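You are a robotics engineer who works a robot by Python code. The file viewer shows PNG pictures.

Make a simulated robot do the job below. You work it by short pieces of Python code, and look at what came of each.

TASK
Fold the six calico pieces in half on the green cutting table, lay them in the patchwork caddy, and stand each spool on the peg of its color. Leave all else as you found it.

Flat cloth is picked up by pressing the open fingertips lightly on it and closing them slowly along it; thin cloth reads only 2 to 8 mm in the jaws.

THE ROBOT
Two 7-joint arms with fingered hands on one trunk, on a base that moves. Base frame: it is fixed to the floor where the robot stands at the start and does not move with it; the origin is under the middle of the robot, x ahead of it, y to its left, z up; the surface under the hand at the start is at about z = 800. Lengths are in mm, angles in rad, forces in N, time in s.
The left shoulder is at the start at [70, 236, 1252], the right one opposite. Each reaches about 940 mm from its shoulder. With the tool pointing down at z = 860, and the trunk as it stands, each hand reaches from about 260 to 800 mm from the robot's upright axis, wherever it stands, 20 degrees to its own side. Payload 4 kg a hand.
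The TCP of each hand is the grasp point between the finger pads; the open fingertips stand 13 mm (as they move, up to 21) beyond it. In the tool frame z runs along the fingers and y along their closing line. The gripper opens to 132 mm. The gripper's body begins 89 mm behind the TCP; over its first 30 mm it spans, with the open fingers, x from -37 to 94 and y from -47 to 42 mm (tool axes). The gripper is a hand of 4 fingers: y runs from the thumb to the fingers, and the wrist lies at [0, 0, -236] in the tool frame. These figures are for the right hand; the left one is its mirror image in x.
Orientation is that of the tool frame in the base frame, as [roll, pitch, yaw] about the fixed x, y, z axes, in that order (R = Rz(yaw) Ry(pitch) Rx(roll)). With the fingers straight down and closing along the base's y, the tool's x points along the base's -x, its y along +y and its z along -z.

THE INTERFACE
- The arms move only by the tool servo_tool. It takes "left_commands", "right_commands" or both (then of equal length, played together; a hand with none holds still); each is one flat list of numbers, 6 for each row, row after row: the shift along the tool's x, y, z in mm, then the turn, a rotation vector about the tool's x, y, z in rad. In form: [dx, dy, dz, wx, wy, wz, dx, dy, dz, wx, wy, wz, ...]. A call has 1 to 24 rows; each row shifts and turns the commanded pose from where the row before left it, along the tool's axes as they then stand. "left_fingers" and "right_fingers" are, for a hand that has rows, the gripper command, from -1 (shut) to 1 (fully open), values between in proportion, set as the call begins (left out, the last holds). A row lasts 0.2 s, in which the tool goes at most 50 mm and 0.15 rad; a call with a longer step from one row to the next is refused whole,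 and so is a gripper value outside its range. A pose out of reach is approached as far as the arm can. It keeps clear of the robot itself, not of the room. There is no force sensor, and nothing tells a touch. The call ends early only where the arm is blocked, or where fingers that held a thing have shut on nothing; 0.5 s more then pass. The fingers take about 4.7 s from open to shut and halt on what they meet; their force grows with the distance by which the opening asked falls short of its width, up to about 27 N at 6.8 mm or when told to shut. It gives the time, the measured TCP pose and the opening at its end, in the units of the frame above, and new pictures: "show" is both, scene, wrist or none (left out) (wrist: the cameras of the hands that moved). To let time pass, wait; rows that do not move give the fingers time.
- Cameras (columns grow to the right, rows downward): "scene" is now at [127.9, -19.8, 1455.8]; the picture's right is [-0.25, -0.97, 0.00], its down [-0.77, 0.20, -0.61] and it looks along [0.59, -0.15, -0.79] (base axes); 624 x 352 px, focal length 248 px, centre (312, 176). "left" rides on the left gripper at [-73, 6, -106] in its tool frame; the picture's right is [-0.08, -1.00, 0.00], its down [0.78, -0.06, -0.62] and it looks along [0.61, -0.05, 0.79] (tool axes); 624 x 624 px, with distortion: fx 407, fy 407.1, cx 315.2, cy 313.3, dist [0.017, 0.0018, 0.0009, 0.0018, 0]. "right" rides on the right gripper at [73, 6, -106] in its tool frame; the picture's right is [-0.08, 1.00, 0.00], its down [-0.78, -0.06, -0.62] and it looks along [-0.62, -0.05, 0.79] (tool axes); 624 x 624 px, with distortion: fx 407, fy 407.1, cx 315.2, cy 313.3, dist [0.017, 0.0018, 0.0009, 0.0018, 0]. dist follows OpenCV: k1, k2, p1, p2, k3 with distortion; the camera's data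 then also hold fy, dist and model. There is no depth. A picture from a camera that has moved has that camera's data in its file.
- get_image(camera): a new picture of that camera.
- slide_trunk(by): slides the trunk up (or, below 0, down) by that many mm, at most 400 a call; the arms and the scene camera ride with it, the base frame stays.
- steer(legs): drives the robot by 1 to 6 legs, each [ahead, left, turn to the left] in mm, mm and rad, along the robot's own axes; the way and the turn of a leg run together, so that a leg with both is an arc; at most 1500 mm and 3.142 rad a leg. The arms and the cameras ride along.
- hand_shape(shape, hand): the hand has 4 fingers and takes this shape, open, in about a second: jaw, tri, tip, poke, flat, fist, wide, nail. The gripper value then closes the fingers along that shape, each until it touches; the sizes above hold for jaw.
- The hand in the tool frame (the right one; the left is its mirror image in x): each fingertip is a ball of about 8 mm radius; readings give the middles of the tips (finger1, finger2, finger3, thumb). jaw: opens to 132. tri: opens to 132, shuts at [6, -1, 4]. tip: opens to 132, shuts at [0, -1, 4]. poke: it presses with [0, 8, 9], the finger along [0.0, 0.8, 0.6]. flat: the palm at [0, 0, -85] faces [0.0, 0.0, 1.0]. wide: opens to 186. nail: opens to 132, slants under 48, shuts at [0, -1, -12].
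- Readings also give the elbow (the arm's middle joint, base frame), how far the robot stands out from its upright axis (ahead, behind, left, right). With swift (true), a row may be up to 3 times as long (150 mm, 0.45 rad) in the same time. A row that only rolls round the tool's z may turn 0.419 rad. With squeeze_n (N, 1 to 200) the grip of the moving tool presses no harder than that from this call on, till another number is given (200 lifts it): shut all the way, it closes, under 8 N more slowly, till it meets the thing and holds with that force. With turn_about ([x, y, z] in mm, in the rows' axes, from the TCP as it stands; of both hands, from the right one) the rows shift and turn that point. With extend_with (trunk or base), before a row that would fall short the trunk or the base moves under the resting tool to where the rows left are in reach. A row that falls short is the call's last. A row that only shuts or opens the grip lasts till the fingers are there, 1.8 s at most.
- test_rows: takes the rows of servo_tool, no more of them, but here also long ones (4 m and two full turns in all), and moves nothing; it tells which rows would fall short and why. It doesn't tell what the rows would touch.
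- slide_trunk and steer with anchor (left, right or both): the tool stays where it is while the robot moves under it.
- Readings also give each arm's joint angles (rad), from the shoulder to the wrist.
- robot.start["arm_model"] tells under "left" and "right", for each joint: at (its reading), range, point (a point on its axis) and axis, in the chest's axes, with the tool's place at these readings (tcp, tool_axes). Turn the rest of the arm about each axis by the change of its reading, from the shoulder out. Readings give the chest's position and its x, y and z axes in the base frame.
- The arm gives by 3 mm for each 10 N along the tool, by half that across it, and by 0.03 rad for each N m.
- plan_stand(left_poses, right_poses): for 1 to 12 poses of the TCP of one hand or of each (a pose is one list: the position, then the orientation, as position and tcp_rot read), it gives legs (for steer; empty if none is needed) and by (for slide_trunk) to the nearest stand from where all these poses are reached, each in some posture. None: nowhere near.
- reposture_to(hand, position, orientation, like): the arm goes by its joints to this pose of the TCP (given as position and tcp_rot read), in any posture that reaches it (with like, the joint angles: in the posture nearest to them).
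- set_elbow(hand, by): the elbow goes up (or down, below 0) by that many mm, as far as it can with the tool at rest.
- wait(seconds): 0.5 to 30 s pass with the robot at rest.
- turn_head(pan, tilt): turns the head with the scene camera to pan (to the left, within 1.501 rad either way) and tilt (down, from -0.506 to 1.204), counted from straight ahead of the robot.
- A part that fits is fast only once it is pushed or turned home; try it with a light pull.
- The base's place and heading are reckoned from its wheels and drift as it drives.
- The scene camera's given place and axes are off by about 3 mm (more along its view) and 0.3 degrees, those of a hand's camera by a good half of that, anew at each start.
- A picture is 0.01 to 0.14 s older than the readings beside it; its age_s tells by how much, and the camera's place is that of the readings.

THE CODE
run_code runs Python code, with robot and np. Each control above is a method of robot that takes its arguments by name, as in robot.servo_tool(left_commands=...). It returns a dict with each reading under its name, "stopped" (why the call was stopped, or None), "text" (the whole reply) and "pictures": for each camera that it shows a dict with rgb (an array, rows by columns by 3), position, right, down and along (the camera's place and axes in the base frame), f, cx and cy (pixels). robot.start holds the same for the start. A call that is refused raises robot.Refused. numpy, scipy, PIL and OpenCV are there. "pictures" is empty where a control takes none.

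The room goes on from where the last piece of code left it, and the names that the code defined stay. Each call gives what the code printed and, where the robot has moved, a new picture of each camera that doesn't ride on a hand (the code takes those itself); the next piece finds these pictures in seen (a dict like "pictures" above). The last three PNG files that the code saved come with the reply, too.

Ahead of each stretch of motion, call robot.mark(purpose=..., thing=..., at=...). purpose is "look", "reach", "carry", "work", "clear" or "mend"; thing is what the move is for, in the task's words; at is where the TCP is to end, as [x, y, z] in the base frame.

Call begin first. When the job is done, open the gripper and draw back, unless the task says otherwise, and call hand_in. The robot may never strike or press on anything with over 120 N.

Request:
begin()

```text
The code runs in /workdir/runs/start0.
time: 0.0
left_position: [535.6, 111.8, 1044.5]
left_tcp_rot: [-3.133, -0.005, -3.14]
left_opening: 132.0
left_shape: jaw
left_fingertips: [[-22.8, 73.6, 4.7], [-0.2, 74.5, 4.8], [23.2, 74.3, 5.7], [-0.3, -75.9, 3.7]]
left_joint angles: [2.159, 0.38, -2.084, 1.735, -1.203, 0.496, -1.833]
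left_elbow: [355.1, 339.0, 1424.0]
right_position: [500.5, -361.9, 1027.1]
right_tcp_rot: [-3.139, -0.006, 3.133]
right_opening: 132.0
right_shape: jaw
right_fingertips: [[23.8, 73.8, 5.2], [-0.8, 74.3, 4.8], [-23.0, 74.1, 5.3], [0.7, -74.7, 3.6]]
right_joint angles: [-0.607, 2.395, 0.424, 1.902, -1.009, 0.494, 0.913]
right_elbow: [243.8, -462.0, 1452.0]
trunk travel left (down, up): [-732.0, 208.0]
robot x, y, heading: [-2.5, 2.2, -0.002]
stands out: [640.0, 290.0, 410.0, 550.0]
chest position: [4.5, -1.2, 1252.0]
chest axes: [[1.0, 0.0, -0.0036], [0.0, 1.0, 0.0009], [0.0036, -0.0009, 1.0]]
head pan, tilt: [-0.251, 0.911]
at 0 s; pictures: scene
```

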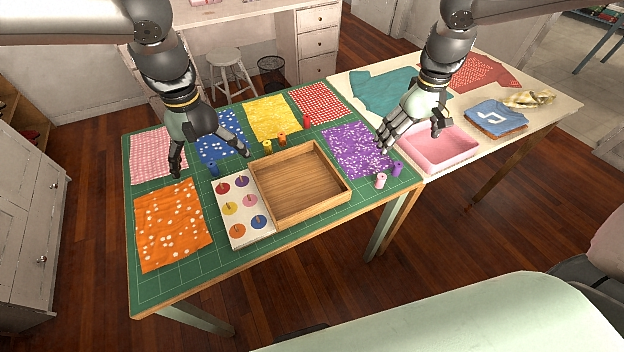

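```python
import json, numpy as np, cv2
from PIL import Image
s=robot.start
print(s.keys())
for k,v in s.items():
    if k not in('pictures','text'): print(k,v)
print(s.get('text'))
P={}
for c in ['scene','left','right']:
    r=robot.get_image(camera=c)
    print(r.keys())
    p=r['pictures'][c]; P[c]=p
    print({k:v for k,v in p.items() if k!='rgb'})
im=Image.fromarray(P['scene']['rgb']); im.resize((1872,1056),Image.LANCZOS).save('scene.png')
Image.fromarray(P['left']['rgb']).resize((1000,1000),Image.LANCZOS).save('left.png')
Image.fromarray(P['right']['rgb']).resize((1000,1000),Image.LANCZOS).save('right.png')
```

```text
dict_keys(['stopped', 'text', 'time', 'left_position', 'left_tcp_rot', 'left_opening', 'left_shape', 'left_fingertips', 'left_joint angles', 'left_elbow', 'right_position', 'right_tcp_rot', 'right_opening', 'right_shape', 'right_fingertips', 'right_joint angles', 'right_elbow', 'trunk travel left (down, up)', 'robot x, y, heading', 'stands out', 'chest position', 'chest axes', 'head pan, tilt', 'pictures', 'arm_model'])
stopped None
time 0.0
left_position [535.6, 111.8, 1044.5]
left_tcp_rot [-3.133, -0.005, -3.14]
left_opening 132.0
left_shape jaw
left_fingertips [[-22.8, 73.6, 4.7], [-0.2, 74.5, 4.8], [23.2, 74.3, 5.7], [-0.3, -75.9, 3.7]]
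left_joint angles [2.159, 0.38, -2.084, 1.735, -1.203, 0.496, -1.833]
left_elbow [355.1, 339.0, 1424.0]
right_position [500.5, -361.9, 1027.1]
right_tcp_rot [-3.139, -0.006, 3.133]
right_opening 132.0
right_shape jaw
right_fingertips [[23.8, 73.8, 5.2], [-0.8, 74.3, 4.8], [-23.0, 74.1, 5.3], [0.7, -74.7, 3.6]]
right_joint angles [-0.607, 2.395, 0.424, 1.902, -1.009, 0.494, 0.913]
right_elbow [243.8, -462.0, 1452.0]
trunk travel left (down, up) [-732.0, 208.0]
robot x, y, heading [-2.5, 2.2, -0.002]
stands out [640.0, 290.0, 410.0, 550.0]
chest position [4.5, -1.2, 1252.0]
chest axes [[1.0, 0.0, -0.0036], [0.0, 1.0, 0.0009], [0.0036, -0.0009, 1.0]]
head pan, tilt [-0.251, 0.911]
arm_model {'left': {'at': [2.15915, 0.38013, -2.0834, 1.73433, -1.20306, 0.4948, -1.83329], 'range': [[-1.15192, 2.96706], [-0.40143, 2.56563], [-2.56563, 2.56563], [0.03491, 2.51327], [-1.46608, 1.46608], [-2.00713, 2.00713], [-3.00197, 3.00197]], 'point': [[65.5, 163.3, 0.4], [65.5, 236.6, 0.3], [145.8, 275.3, 54.3], [350.2, 340.2, 173.1], [491.5, 106.9, 101.9], [527.6, 115.9, 32.9], [527.7, 115.4, -22.1]], 'axis': [[0.0, -1.0, 0.0009], [-0.558, 0.0007, 0.8299], [-0.7706, -0.3715, -0.5178], [0.3353, 0.4547, -0.8251], [-0.8485, -0.2348, -0.4742], [-0.2614, 0.9652, -0.0101], [-0.0019, 0.01, 0.9999]], 'slides': [False, False, False, False, False, False, False], 'tcp': [528.0, 113.6, -203.5], 'tool_axes': [[-1.0, -0.0019, -0.0019], [-0.0019, 0.9999, -0.01], [0.0019, -0.01, -0.9999]]}, 'right': {'at': [-0.60807, 2.39546, 0.42359, 1.90293, -1.00845, 0.4934, 0.91228], 'range': [[-1.15192, 2.96706], [-0.40143, 2.56563], [-2.56563, 2.56563], [0.03491, 2.51327], [-1.46608, 1.46608], [-2.00713, 2.00713], [-3.00197, 3.00197]], 'point': [[65.5, -161.2, 0.7], [65.5, -234.4, 0.7], [109.0, -305.1, 63.7], [239.0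, -460.6, 201.7], [463.2, -335.8, 85.0], [492.5, -359.1, 16.0], [492.7, -359.3, -39.0]], 'axis': [[0.0, -1.0, 0.0009], [-0.8228, 0.0005, 0.5683], [0.4173, -0.6783, 0.6048], [0.0135, 0.67, 0.7422], [0.6908, -0.5429, 0.4775], [0.6188, 0.7856, -0.002], [0.0023, -0.0044, -1.0]], 'slides': [False, False, False, False, False, False, False], 'tcp': [493.1, -360.1, -220.3], 'tool_axes': [[-1.0, 0.0086, -0.0024], [0.0086, 1.0, -0.0044], [0.0023, -0.0044, -1.0]]}}
time: 0.0
left_position: [535.6, 111.8, 1044.5]
left_tcp_rot: [-3.133, -0.005, -3.14]
left_opening: 132.0
left_shape: jaw
left_fingertips: [[-22.8, 73.6, 4.7], [-0.2, 74.5, 4.8], [23.2, 74.3, 5.7], [-0.3, -75.9, 3.7]]
left_joint angles: [2.159, 0.38, -2.084, 1.735, -1.203, 0.496, -1.833]
left_elbow: [355.1, 339.0, 1424.0]
right_position: [500.5, -361.9, 1027.1]
right_tcp_rot: [-3.139, -0.006, 3.133]
right_opening: 132.0
right_shape: jaw
right_fingertips: [[23.8, 73.8, 5.2], [-0.8, 74.3, 4.8], [-23.0, 74.1, 5.3], [0.7, -74.7, 3.6]]
right_joint angles: [-0.607, 2.395, 0.424, 1.902, -1.009, 0.494, 0.913]
right_elbow: [243.8, -462.0, 1452.0]
trunk travel left (down, up): [-732.0, 208.0]
robot x, y, heading: [-2.5, 2.2, -0.002]
stands out: [640.0, 290.0, 410.0, 550.0]
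chest position: [4.5, -1.2, 1252.0]
chest axes: [[1.0, 0.0, -0.0036], [0.0, 1.0, 0.0009], [0.0036, -0.0009, 1.0]]
head pan, tilt: [-0.251, 0.911]
dict_keys(['stopped', 'text', 'taken', 'pictures'])
{'position': array([ 127.9,  -19.8, 1455.8]), 'right': array([-2.480e-01, -9.688e-01,  1.000e-04]), 'down': array([-0.7673,  0.1964, -0.6105]), 'along': array([ 0.5915, -0.1515, -0.792 ]), 'f': 247.9, 'cx': 312.0, 'cy': 176.0, 'age_s': 0.041}
dict_keys(['stopped', 'text', 'taken', 'pictures'])
{'position': array([ 609.3,  118.4, 1149.5]), 'right': array([ 0.0804, -0.9967,  0.0075]), 'down': array([-0.7822, -0.0583,  0.6202]), 'along': array([-0.6178, -0.0557, -0.7844]), 'f': 407.0, 'cx': 315.2, 'cy': 313.3, 'fy': 407.1, 'dist': array([0.017 , 0.0018, 0.0009, 0.0018, 0.    ]), 'model': 'radial', 'age_s': 0.041}
dict_keys(['stopped', 'text', 'taken', 'pictures'])
{'position': array([ 428.2, -356.2, 1133.7]), 'right': array([ 0.0852,  0.9964, -0.0025]), 'down': array([ 0.7864, -0.0657,  0.6142]), 'along': array([ 0.6117, -0.0543, -0.7892]), 'f': 407.0, 'cx': 315.2, 'cy': 313.3, 'fy': 407.1, 'dist': array([0.017 , 0.0018, 0.0009, 0.0018, 0.    ]), 'model': 'radial', 'age_s': 0.042}
at 0 s; pictures: scene.png, left.png, right.png
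```

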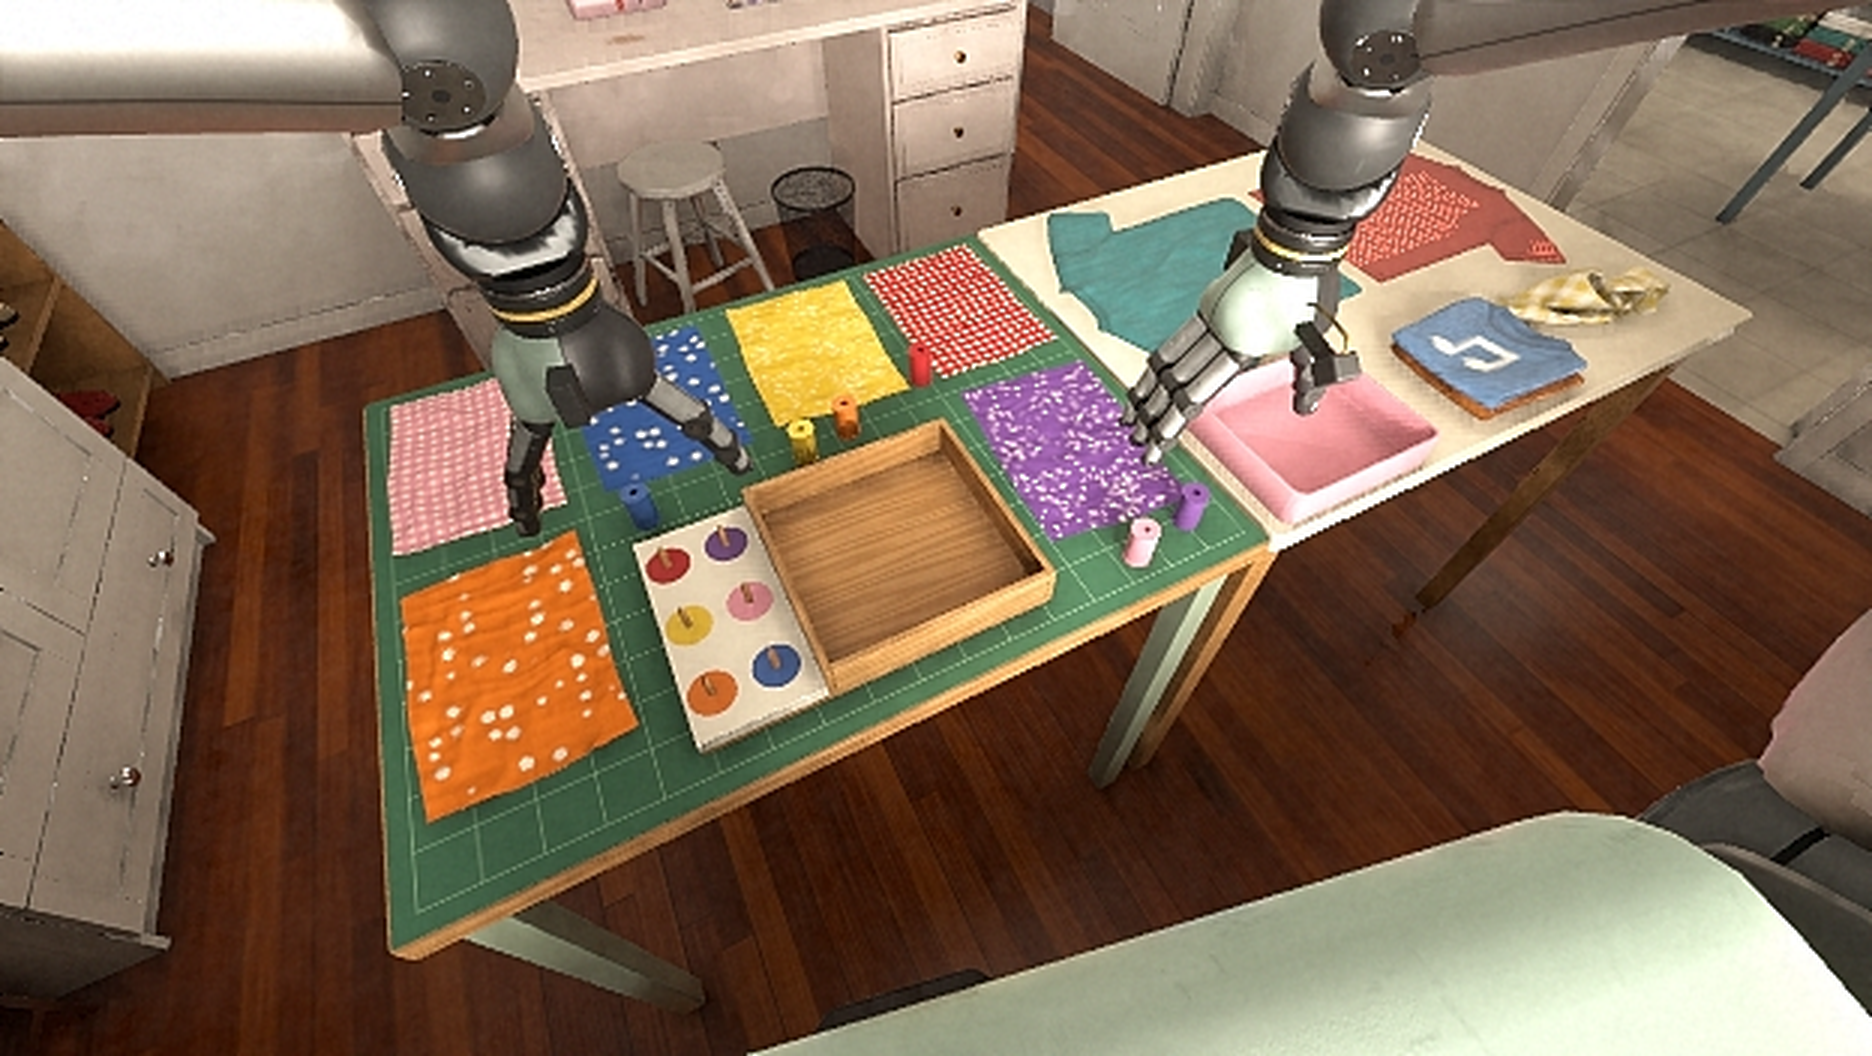

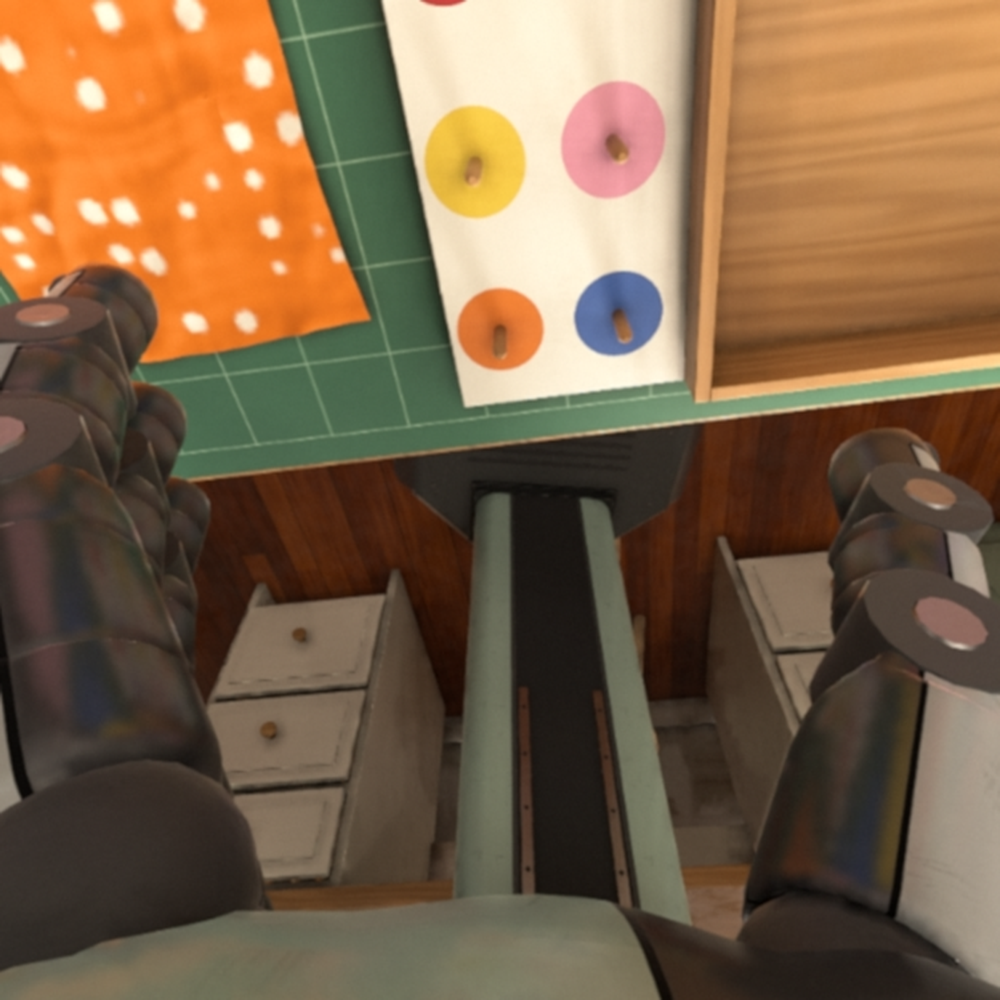

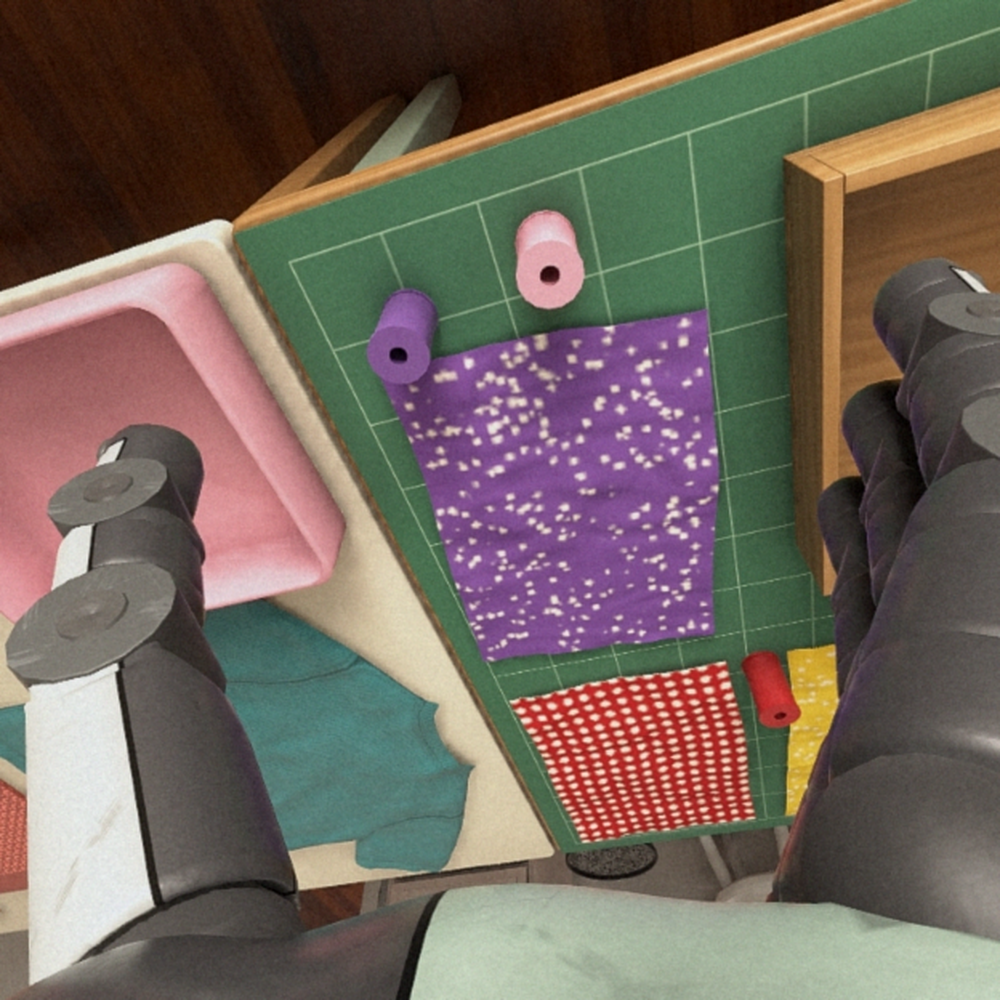

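```python
from scipy.spatial.transform import Rotation as Rot
from PIL import ImageDraw
def proj(p,X):
    X=np.asarray(X,float); d=X-p['position']
    x=d@p['right']; y=d@p['down']; z=d@p['along']
    z=np.where(z<1e-3,1e-3,z)
    x=x/z;y=y/z
    if 'dist' in p and p.get('dist') is not None:
        k1,k2,p1,p2,k3=p['dist']; r2=x*x+y*y
        f=1+k1*r2+k2*r2**2+k3*r2**3
        x,y=x*f+2*p1*x*y+p2*(r2+2*x*x), y*f+p1*(r2+2*y*y)+2*p2*x*y
    return np.stack([p['cx']+p['f']*x,p['cy']+p.get('fy',p['f'])*y],-1)
def ray(p,u,v):
    x=(u-p['cx'])/p['f']; y=(v-p['cy'])/p.get('fy',p['f'])
    if 'dist' in p and p.get('dist') is not None:
        k1,k2,p1,p2,k3=p['dist']; x0,y0=x,y
        for _ in range(10):
            r2=x*x+y*y; f=1+k1*r2+k2*r2**2+k3*r2**3
            x=(x0-2*p1*x*y-p2*(r2+2*x*x))/f; y=(y0-p1*(r2+2*y*y)-2*p2*x*y)/f
    d=x*p['right']+y*p['down']+p['along']; return d/np.linalg.norm(d)
def hit(p,u,v,z):
    d=ray(p,u,v); return p['position']+d*(z-p['position'][2])/d[2]
def tri(obs):
    A=np.zeros((3,3));b=np.zeros(3)
    for p,u,v in obs:
        d=ray(p,u,v);M=np.eye(3)-np.outer(d,d);A+=M;b+=M@p['position']
    X=np.linalg.solve(A,b)
    return X,[np.linalg.norm(np.cross(X-p['position'],ray(p,u,v))) for p,u,v in obs]
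def ortho(p,z,xr=(280,1000),yr=(-560,480),sc=1.5,name=None,grid=50,marks=None):
    W=int((yr[1]-yr[0])*sc);H=int((xr[1]-xr[0])*sc)
    ys=yr[1]-(np.arange(W)+.5)/sc; xs=xr[1]-(np.arange(H)+.5)/sc
    Y,X=np.meshgrid(ys,xs); uv=proj(p,np.stack([X,Y,np.full_like(X,z)],-1))-0.5
    o=cv2.remap(p['rgb'],uv[...,0].astype(np.float32),uv[...,1].astype(np.float32),cv2.INTER_CUBIC)
    im=Image.fromarray(o)
    if grid:
        d=ImageDraw.Draw(im,'RGBA')
        for x in range(int(np.ceil(xr[0]/grid)*grid),int(xr[1])+1,grid):
            r=(xr[1]-x)*sc; d.line([0,r,W,r],fill=(0,255,255,70)); d.text((2,r+1),str(x),fill=(255,255,0,255))
        for y in range(int(np.ceil(yr[0]/grid)*grid),int(yr[1])+1,grid):
            c=(yr[1]-y)*sc; d.line([c,0,c,H],fill=(0,255,255,70)); d.text((c+2,2),str(y),fill=(255,255,0,255))
        for m in marks or []:
            c=(yr[1]-m[1])*sc;r=(xr[1]-m[0])*sc; d.ellipse([c-3,r-3,c+3,r+3],outline=(255,0,255,255))
    if name: im.save(name)
    return im
def crop(p,box,sc,name,grid=10):
    im=Image.fromarray(p['rgb']).crop(box); im=im.resize((int(im.width*sc),int(im.height*sc)),Image.BICUBIC)
    d=ImageDraw.Draw(im,'RGBA')
    if grid:
        for u in range(int(np.ceil(box[0]/grid)*grid),box[2],grid):
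            d.line([(u-box[0])*sc,0,(u-box[0])*sc,8],fill=(0,255,255,255)); d.text(((u-box[0])*sc+2,8),str(u),fill=(0,255,255,255))
        for v in range(int(np.ceil(box[1]/grid)*grid),box[3],grid):
            d.line([0,(v-box[1])*sc,8,(v-box[1])*sc],fill=(0,255,255,255)); d.text((10,(v-box[1])*sc-4),str(v),fill=(0,255,255,255))
    if name: im.save(name)
    return im
ortho(P['scene'],800,name='o1.png');ortho(P['left'],800,name='o2.png');ortho(P['right'],800,name='o3.png')
```

```text
at 0 s; pictures: o1.png, o2.png, o3.png
```

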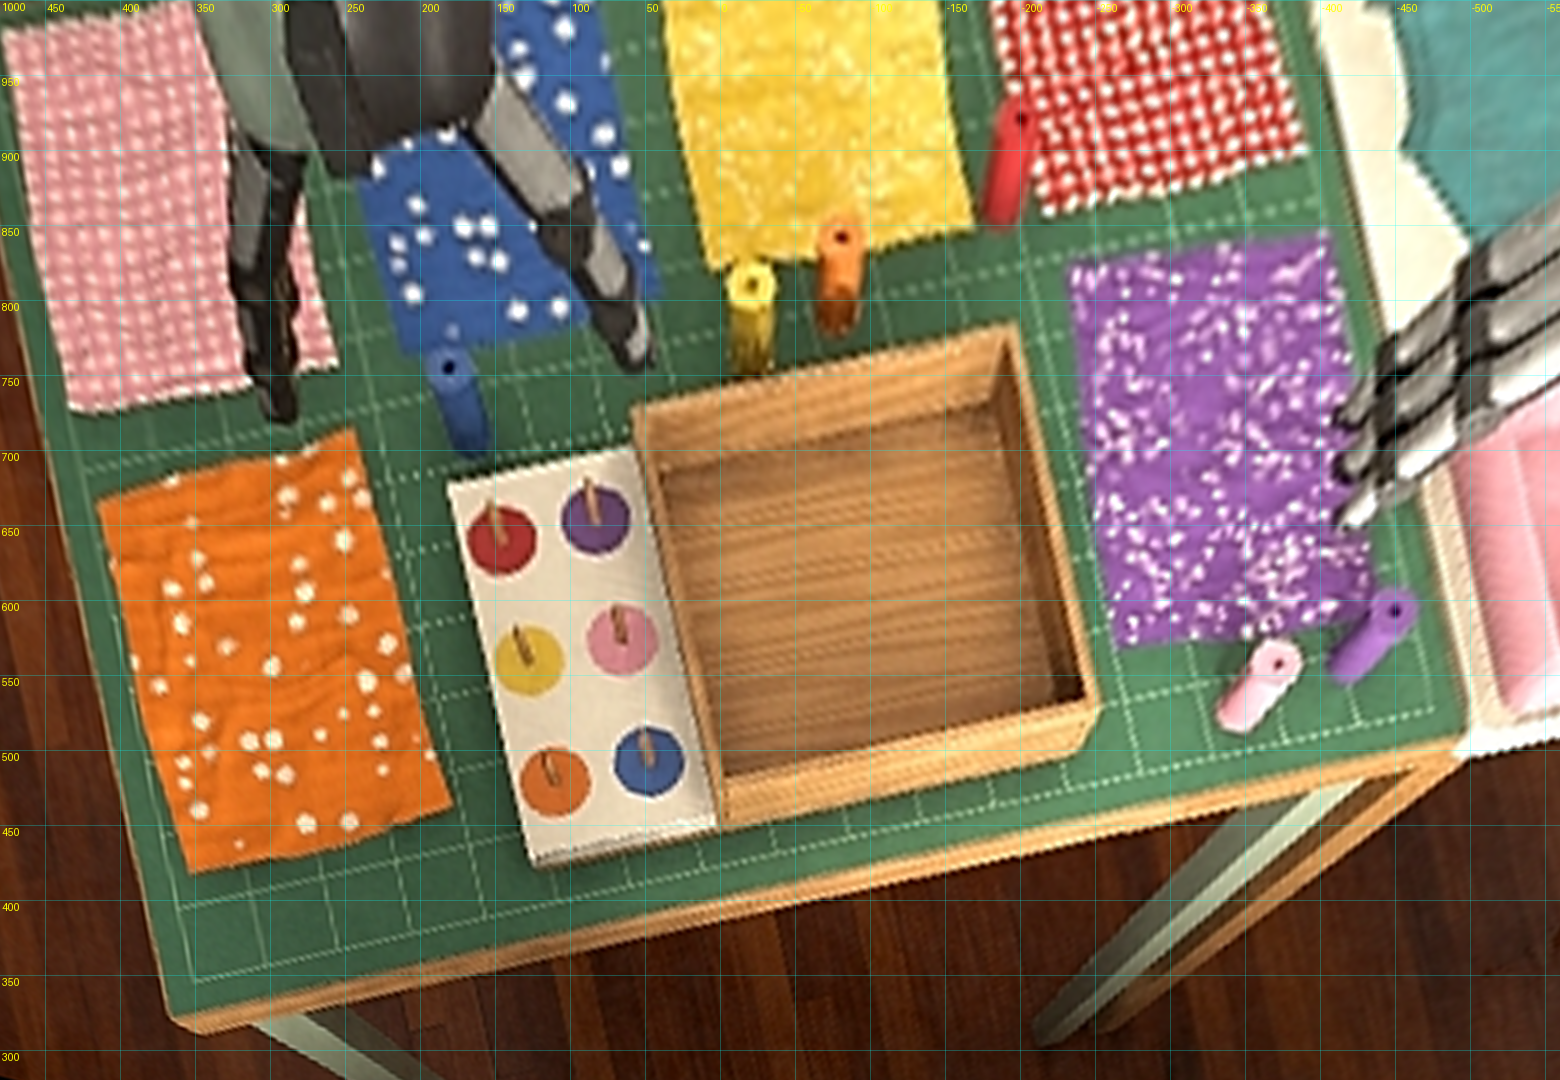

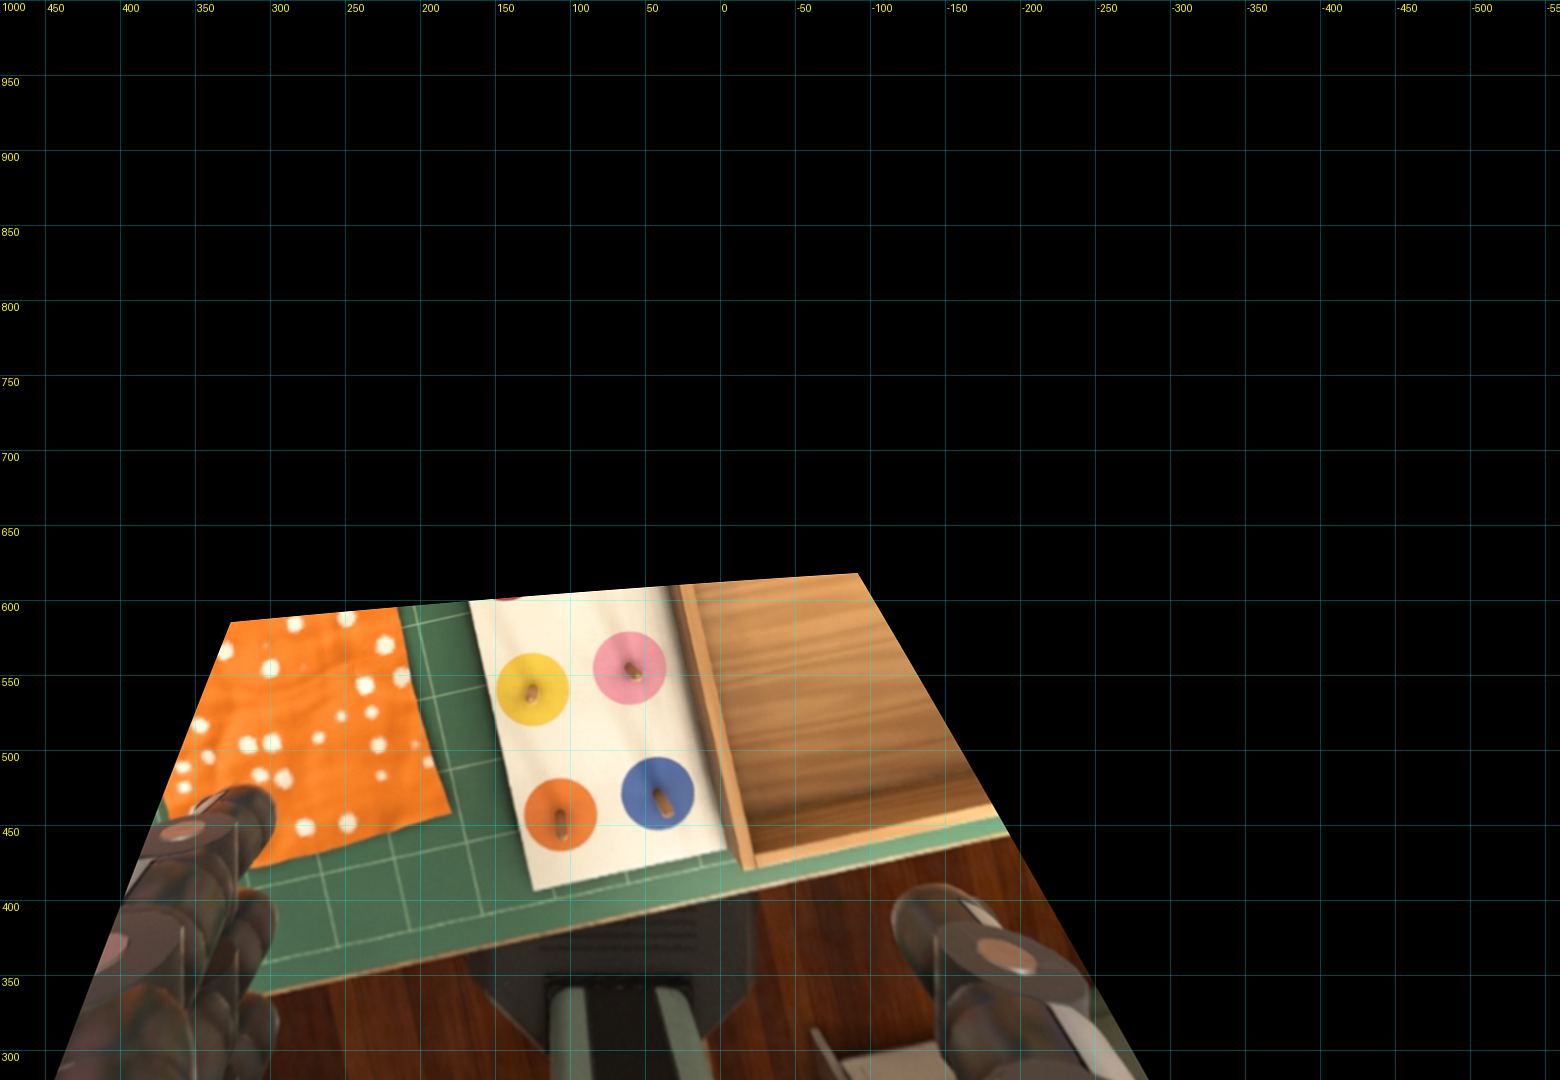

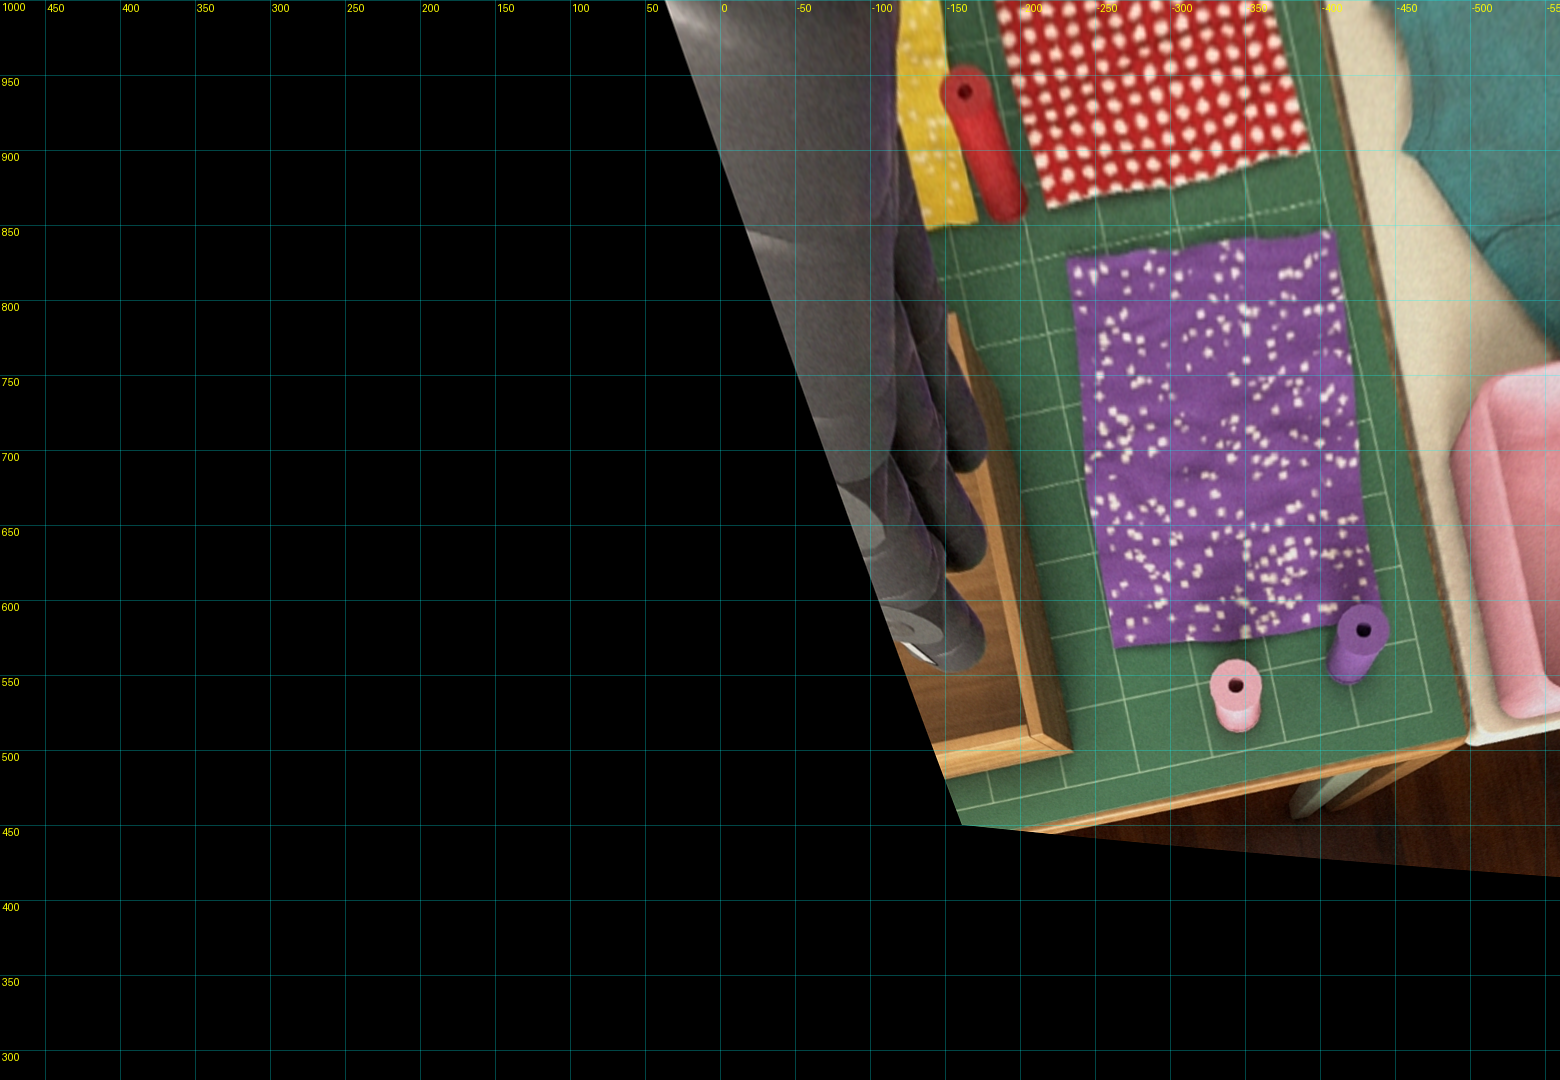

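```python
S=dict(robot.start)
def Rm(rpy): return Rot.from_euler('xyz',rpy).as_matrix()
def rpy(R): return Rot.from_matrix(R).as_euler('xyz')
def Rz(a): return Rot.from_euler('z',a).as_matrix()
def meas(h): return np.array(S[h+'_position'],float),Rm(S[h+'_tcp_rot'])
CMD={h:meas(h) for h in('left','right')}
def Rdown(a,tilt=0.,lean=0.):
    # thumb points along heading a; tilt>0: fingertips point toward heading a ; lean about closing axis
    R=Rm([np.pi,0,a-np.pi/2])
    return R@Rot.from_rotvec([tilt,0,0]).as_matrix()@Rot.from_rotvec([0,lean,0]).as_matrix()
def rows_from(start,poses):
    p,R=start; out=[]
    for q,Q in poses:
        out+=list(R.T@(np.asarray(q)-p))+list(Rot.from_matrix(R.T@Q).as_rotvec()); p,R=np.asarray(q),Q
    return [float(x) for x in out]
def slerp(R,Q,t): return R@Rot.from_rotvec(t*Rot.from_matrix(R.T@Q).as_rotvec()).as_matrix()
def line(a,b,step=40,rstep=0.13,n=None):
    (p,R),(q,Q)=a,b; p=np.asarray(p,float);q=np.asarray(q,float)
    if n is None: n=max(1,int(np.ceil(np.linalg.norm(q-p)/step)),int(np.ceil(Rot.from_matrix(R.T@Q).magnitude()/rstep)))
    return [(p+(q-p)*i/n,slerp(R,Q,i/n)) for i in range(1,n+1)]
def bez(a,ctrl,b,step=42,rstep=0.135,n=None,rend=1.0):
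    (p,R),(q,Q)=a,b; C=[np.asarray(x,float) for x in [p]+list(ctrl)+[q]]
    t=np.linspace(0,1,400)[:,None]; L=[np.repeat(c[None],400,0) for c in C]
    while len(L)>1: L=[L[i]*(1-t)+L[i+1]*t for i in range(len(L)-1)]
    X=L[0]; s=np.r_[0,np.cumsum(np.linalg.norm(np.diff(X,axis=0),axis=1))]
    if n is None: n=max(1,int(np.ceil(s[-1]/step)),int(np.ceil(Rot.from_matrix(R.T@Q).magnitude()/rstep/rend)))
    return [(np.array([np.interp(s[-1]*i/n,s,X[:,k]) for k in range(3)]),slerp(R,Q,min(1,i/n/rend))) for i in range(1,n+1)]
def gv(op): return float(np.clip(-1+2*op/132,-1,1))
def upd(r):
    for k,v in r.items():
        if k not in('pictures','text'): S[k]=v
def rep(h):
    p,R=meas(h); c=CMD[h]
    print(h,'t',S['time'],'pos',p,'err',np.round(p-c[0],1),'roterr',np.round(Rot.from_matrix(R@c[1].T).as_rotvec(),3),'open',S[h+'_opening'],'stopped',S['stopped'])
    print('   tips',S[h+'_fingertips'],'q',S[h+'_joint angles'])
def go(left=None,right=None,lf=None,rf=None,show='none',quiet=False,**kw):
    d={}; PS={'left':left,'right':right}
    n=max(len(x) for x in PS.values() if x)
    for h in PS:
        if PS[h]: PS[h]=list(PS[h])+[PS[h][-1]]*(n-len(PS[h]))
    for i in range(0,n,24):
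        d={}
        for h,f in(('left',lf),('right',rf)):
            if PS[h]:
                d[h+'_commands']=rows_from(CMD[h],PS[h][i:i+24])
                if f is not None: d[h+'_fingers']=gv(f)
        r=robot.servo_tool(show=show if i+24>=n else 'none',**d,**kw); upd(r)
        for h in PS:
            if PS[h]: CMD[h]=(np.asarray(PS[h][i:i+24][-1][0],float),PS[h][i:i+24][-1][1])
        if r['stopped']:
            print('STOPPED',r['stopped']); print(r['text']); break
    if not quiet:
        for h in PS:
            if PS[h]: rep(h)
    return r
def test(h,poses,start=None):
    r=robot.test_rows(**{h+'_commands':rows_from(start or CMD[h],poses)}); return r['text']
def pic(c): return robot.get_image(camera=c)['pictures'][c]
def save(p,name,sc=1.6):
    im=Image.fromarray(p['rgb']); im.resize((int(im.width*sc),int(im.height*sc)),Image.LANCZOS).save(name)
def dirv(a): return np.array([np.cos(a),np.sin(a),0.])
print(Rdown(0).round(2), Rdown(0,0.3).round(2))
ortho(P['scene'],800,xr=(650,1200),yr=(-450,520),sc=1.7,name='o1.png')
a=0.2445
tgt=(np.array([691.5,329,850])-31*dirv(a),Rdown(a))
path=bez(CMD['left'],[[640,300,1040]],tgt,rend=0.9)
print(len(path)); print(test('left',path))
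```

```text
[[ 0. -1. -0.]
 [-1. -0. -0.]
 [ 0.  0. -1.]] [[ 0.   -0.96  0.3 ]
 [-1.   -0.    0.  ]
 [ 0.   -0.3  -0.96]]
15
every row is in reach
left fingertips at the last pose, as now bent (base frame): [[583.0, 327.0, 846.0], [588.0, 304.0, 846.0], [594.0, 282.0, 846.0], [734.0, 341.0, 847.0]]
at 0 s; pictures: scene, o1.png
```

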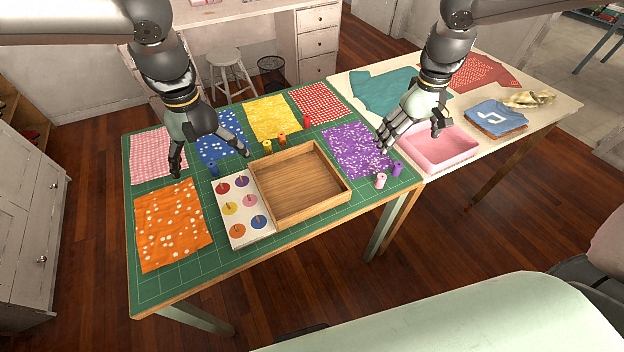

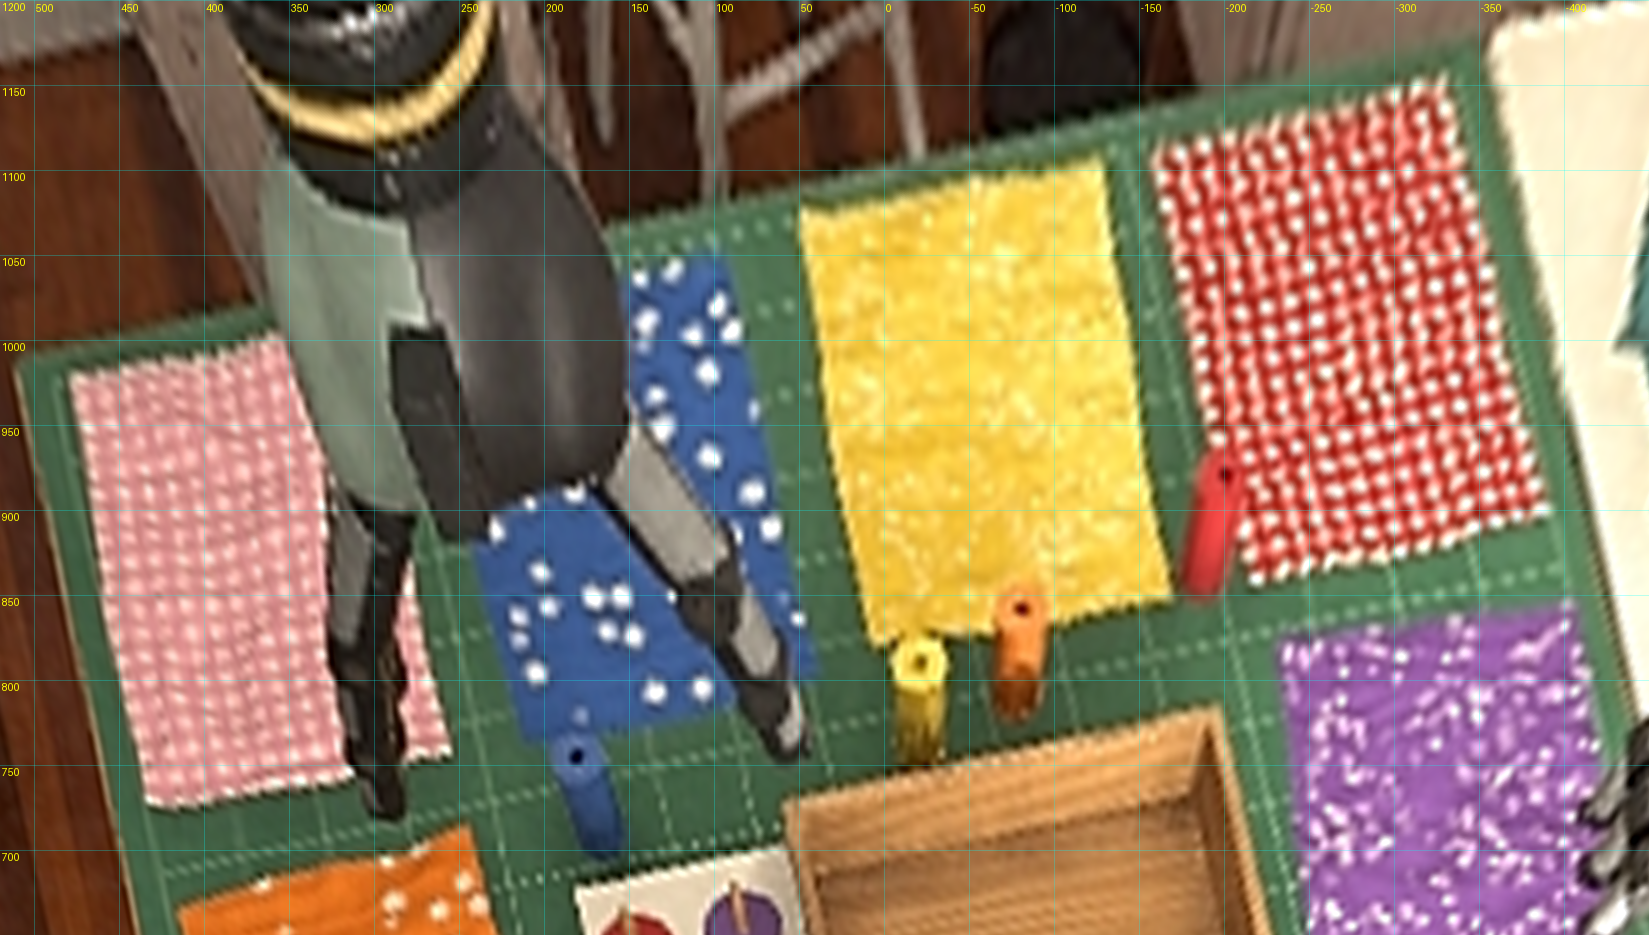

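```python
a=0.2445
G=np.array([691.5,329,0])-31*dirv(a)
robot.mark(purpose='reach',thing='orange calico piece',at=[float(G[0]),float(G[1]),815.])
tgt=(G+[0,0,850],Rdown(a))
path=bez(CMD['left'],[[640,300,1040]],tgt,rend=0.9,n=16)
r=go(left=path,lf=36)
print(r['text'])
pl=pic('left'); save(pl,'left.png')
ps=pic('scene'); save(ps,'scene.png',2.5)
```

```text
left t 4.3 pos [660.8 322.  850.5] err [-0.6  0.5  0.5] roterr [ 0.004  0.001 -0.004] open 35.8 stopped None
   tips [[-23.0, 25.3, 5.5], [-0.7, 24.5, 5.3], [23.0, 24.3, 4.7], [-0.4, -27.7, 4.5]] q [1.658, 0.489, -2.154, 0.995, -1.141, 0.347, -0.77]
time: 4.3
left_position: [660.8, 322.0, 850.5]
left_tcp_rot: [-3.142, 0.004, -1.33]
left_opening: 35.8
left_shape: jaw
left_fingertips: [[-23.0, 25.3, 5.5], [-0.7, 24.5, 5.3], [23.0, 24.3, 4.7], [-0.4, -27.7, 4.5]]
left_joint angles: [1.658, 0.489, -2.154, 0.995, -1.141, 0.347, -0.77]
left_elbow: [389.0, 374.8, 1261.9]
right_position: [500.6, -361.2, 1027.5]
right_tcp_rot: [-3.14, -0.006, 3.133]
right_opening: 132.0
right_shape: jaw
right_fingertips: [[23.8, 73.8, 5.2], [-0.8, 74.3, 4.8], [-23.0, 74.1, 5.3], [0.7, -74.7, 3.6]]
right_joint angles: [-0.606, 2.395, 0.424, 1.904, -1.011, 0.496, 0.911]
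right_elbow: [243.8, -462.0, 1452.0]
left joints allow a turn about the tool's z of: [2.443, -4.014]
trunk travel left (down, up): [-732.0, 208.0]
robot x, y, heading: [-2.5, 2.2, -0.002]
stands out: [730.0, 290.0, 450.0, 550.0]
chest position: [5.2, -0.3, 1251.3]
chest axes: [[1.0, 0.0, -0.0041], [0.0, 1.0, 0.0003], [0.0041, -0.0003, 1.0]]
head pan, tilt: [-0.251, 0.911]
at 4 s; pictures: scene, left.png, scene.png
```

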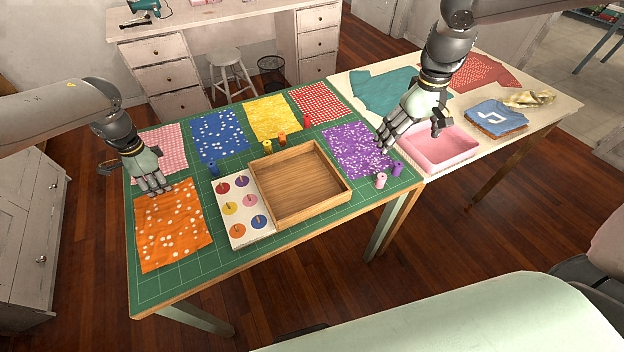

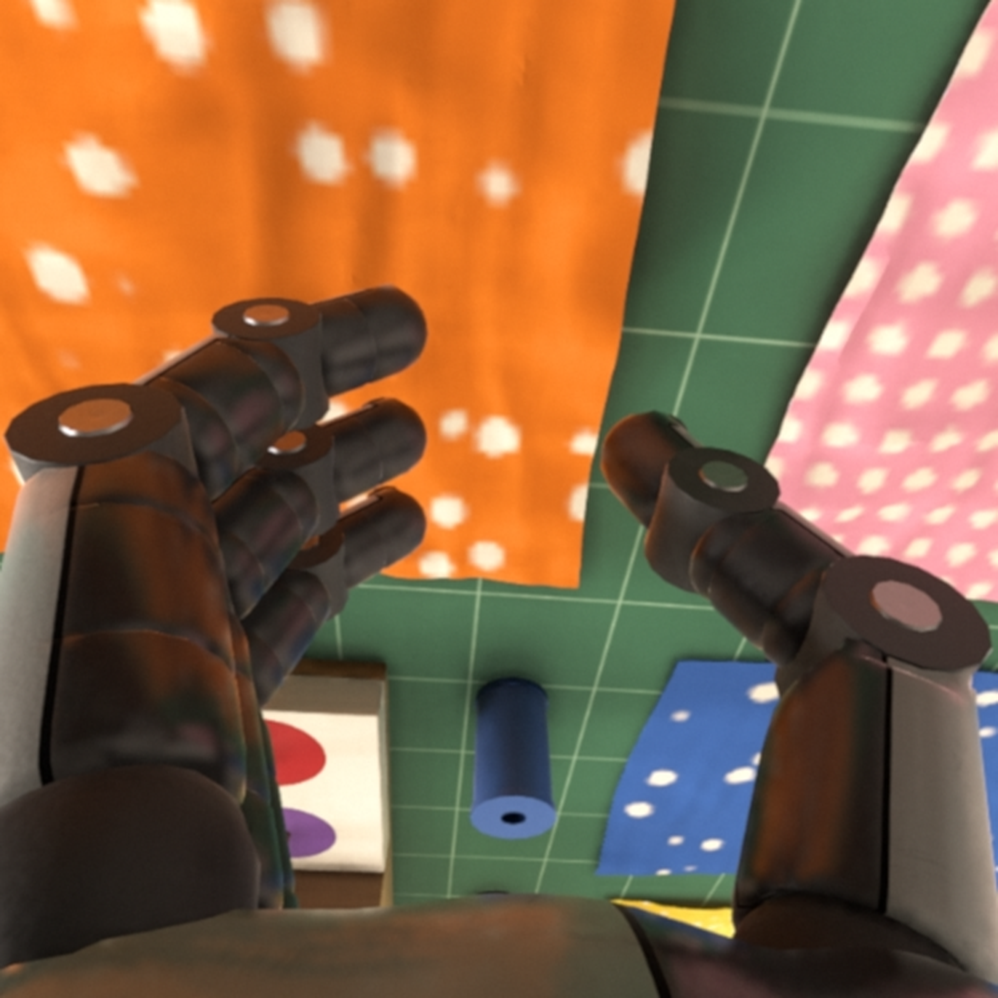

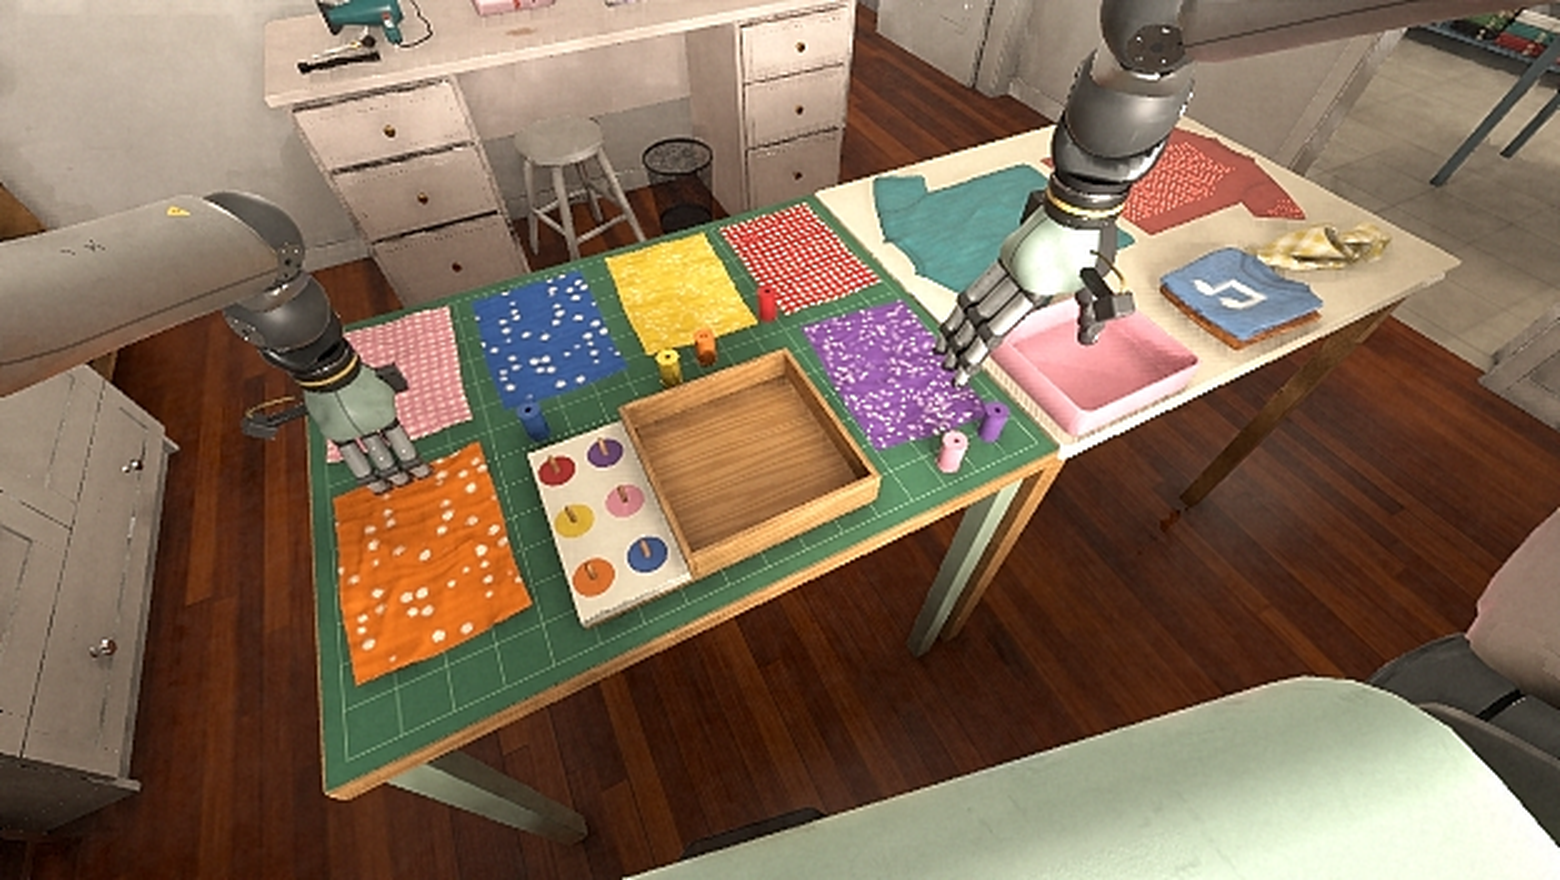

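```python
import time; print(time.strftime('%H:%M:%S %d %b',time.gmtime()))
def tips(h):
    p,R=meas(h); return np.array([p+R@np.array(t) for t in S[h+'_fingertips']])
print(tips('left').round(1))
PS0=ps
A=ortho(pl,801,xr=(520,800),yr=(130,440),sc=2.6,marks=tips('left'))
B=ortho(P['scene'],801,xr=(520,800),yr=(130,440),sc=2.6,marks=tips('left'))
def side(ims,name):
    W=sum(i.width for i in ims);H=max(i.height for i in ims);o=Image.new('RGB',(W,H));x=0
    for i in ims:o.paste(i,(x,0));x+=i.width
    o.save(name)
side([A,B],'o1.png')
print(proj(pl,tips('left'))*1.6)
```

```text
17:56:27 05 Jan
[[630.7 338.3 845.1]
 [636.8 316.9 845.2]
 [642.7 293.9 845.7]
 [687.6 329.  846. ]]
Traceback (most recent call last):
  File "code5", line 7, in <module>
    A=ortho(pl,801,xr=(520,800),yr=(130,440),sc=2.6,marks=tips('left'))
  File "code2", line 42, in ortho
    for m in marks or []:
             ^^^^^^^^^^^
ValueError: The truth value of an array with more than one element is ambiguous. Use a.any() or a.all()
at 4 s; pictures: none, as the robot has not moved
```

```python
def side(ims,name):
    W=sum(i.width for i in ims);H=max(i.height for i in ims);o=Image.new('RGB',(W,H));x=0
    for i in ims:o.paste(i,(x,0));x+=i.width
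    o.save(name)
A=ortho(pl,801,xr=(520,800),yr=(130,440),sc=2.6,marks=list(tips('left')))
B=ortho(P['scene'],801,xr=(520,800),yr=(130,440),sc=2.6,marks=list(tips('left')))
side([A,B],'o1.png')
print(proj(pl,tips('left'))*1.6)
ortho(PS0,800,xr=(300,1200),yr=(-520,520),sc=1.5,name='o2.png')
```

```text
[[373.33413894 334.11317974]
 [382.35941028 439.63309501]
 [386.87443963 530.99186779]
 [639.58532865 459.53798835]]
at 4 s; pictures: o1.png, o2.png
```

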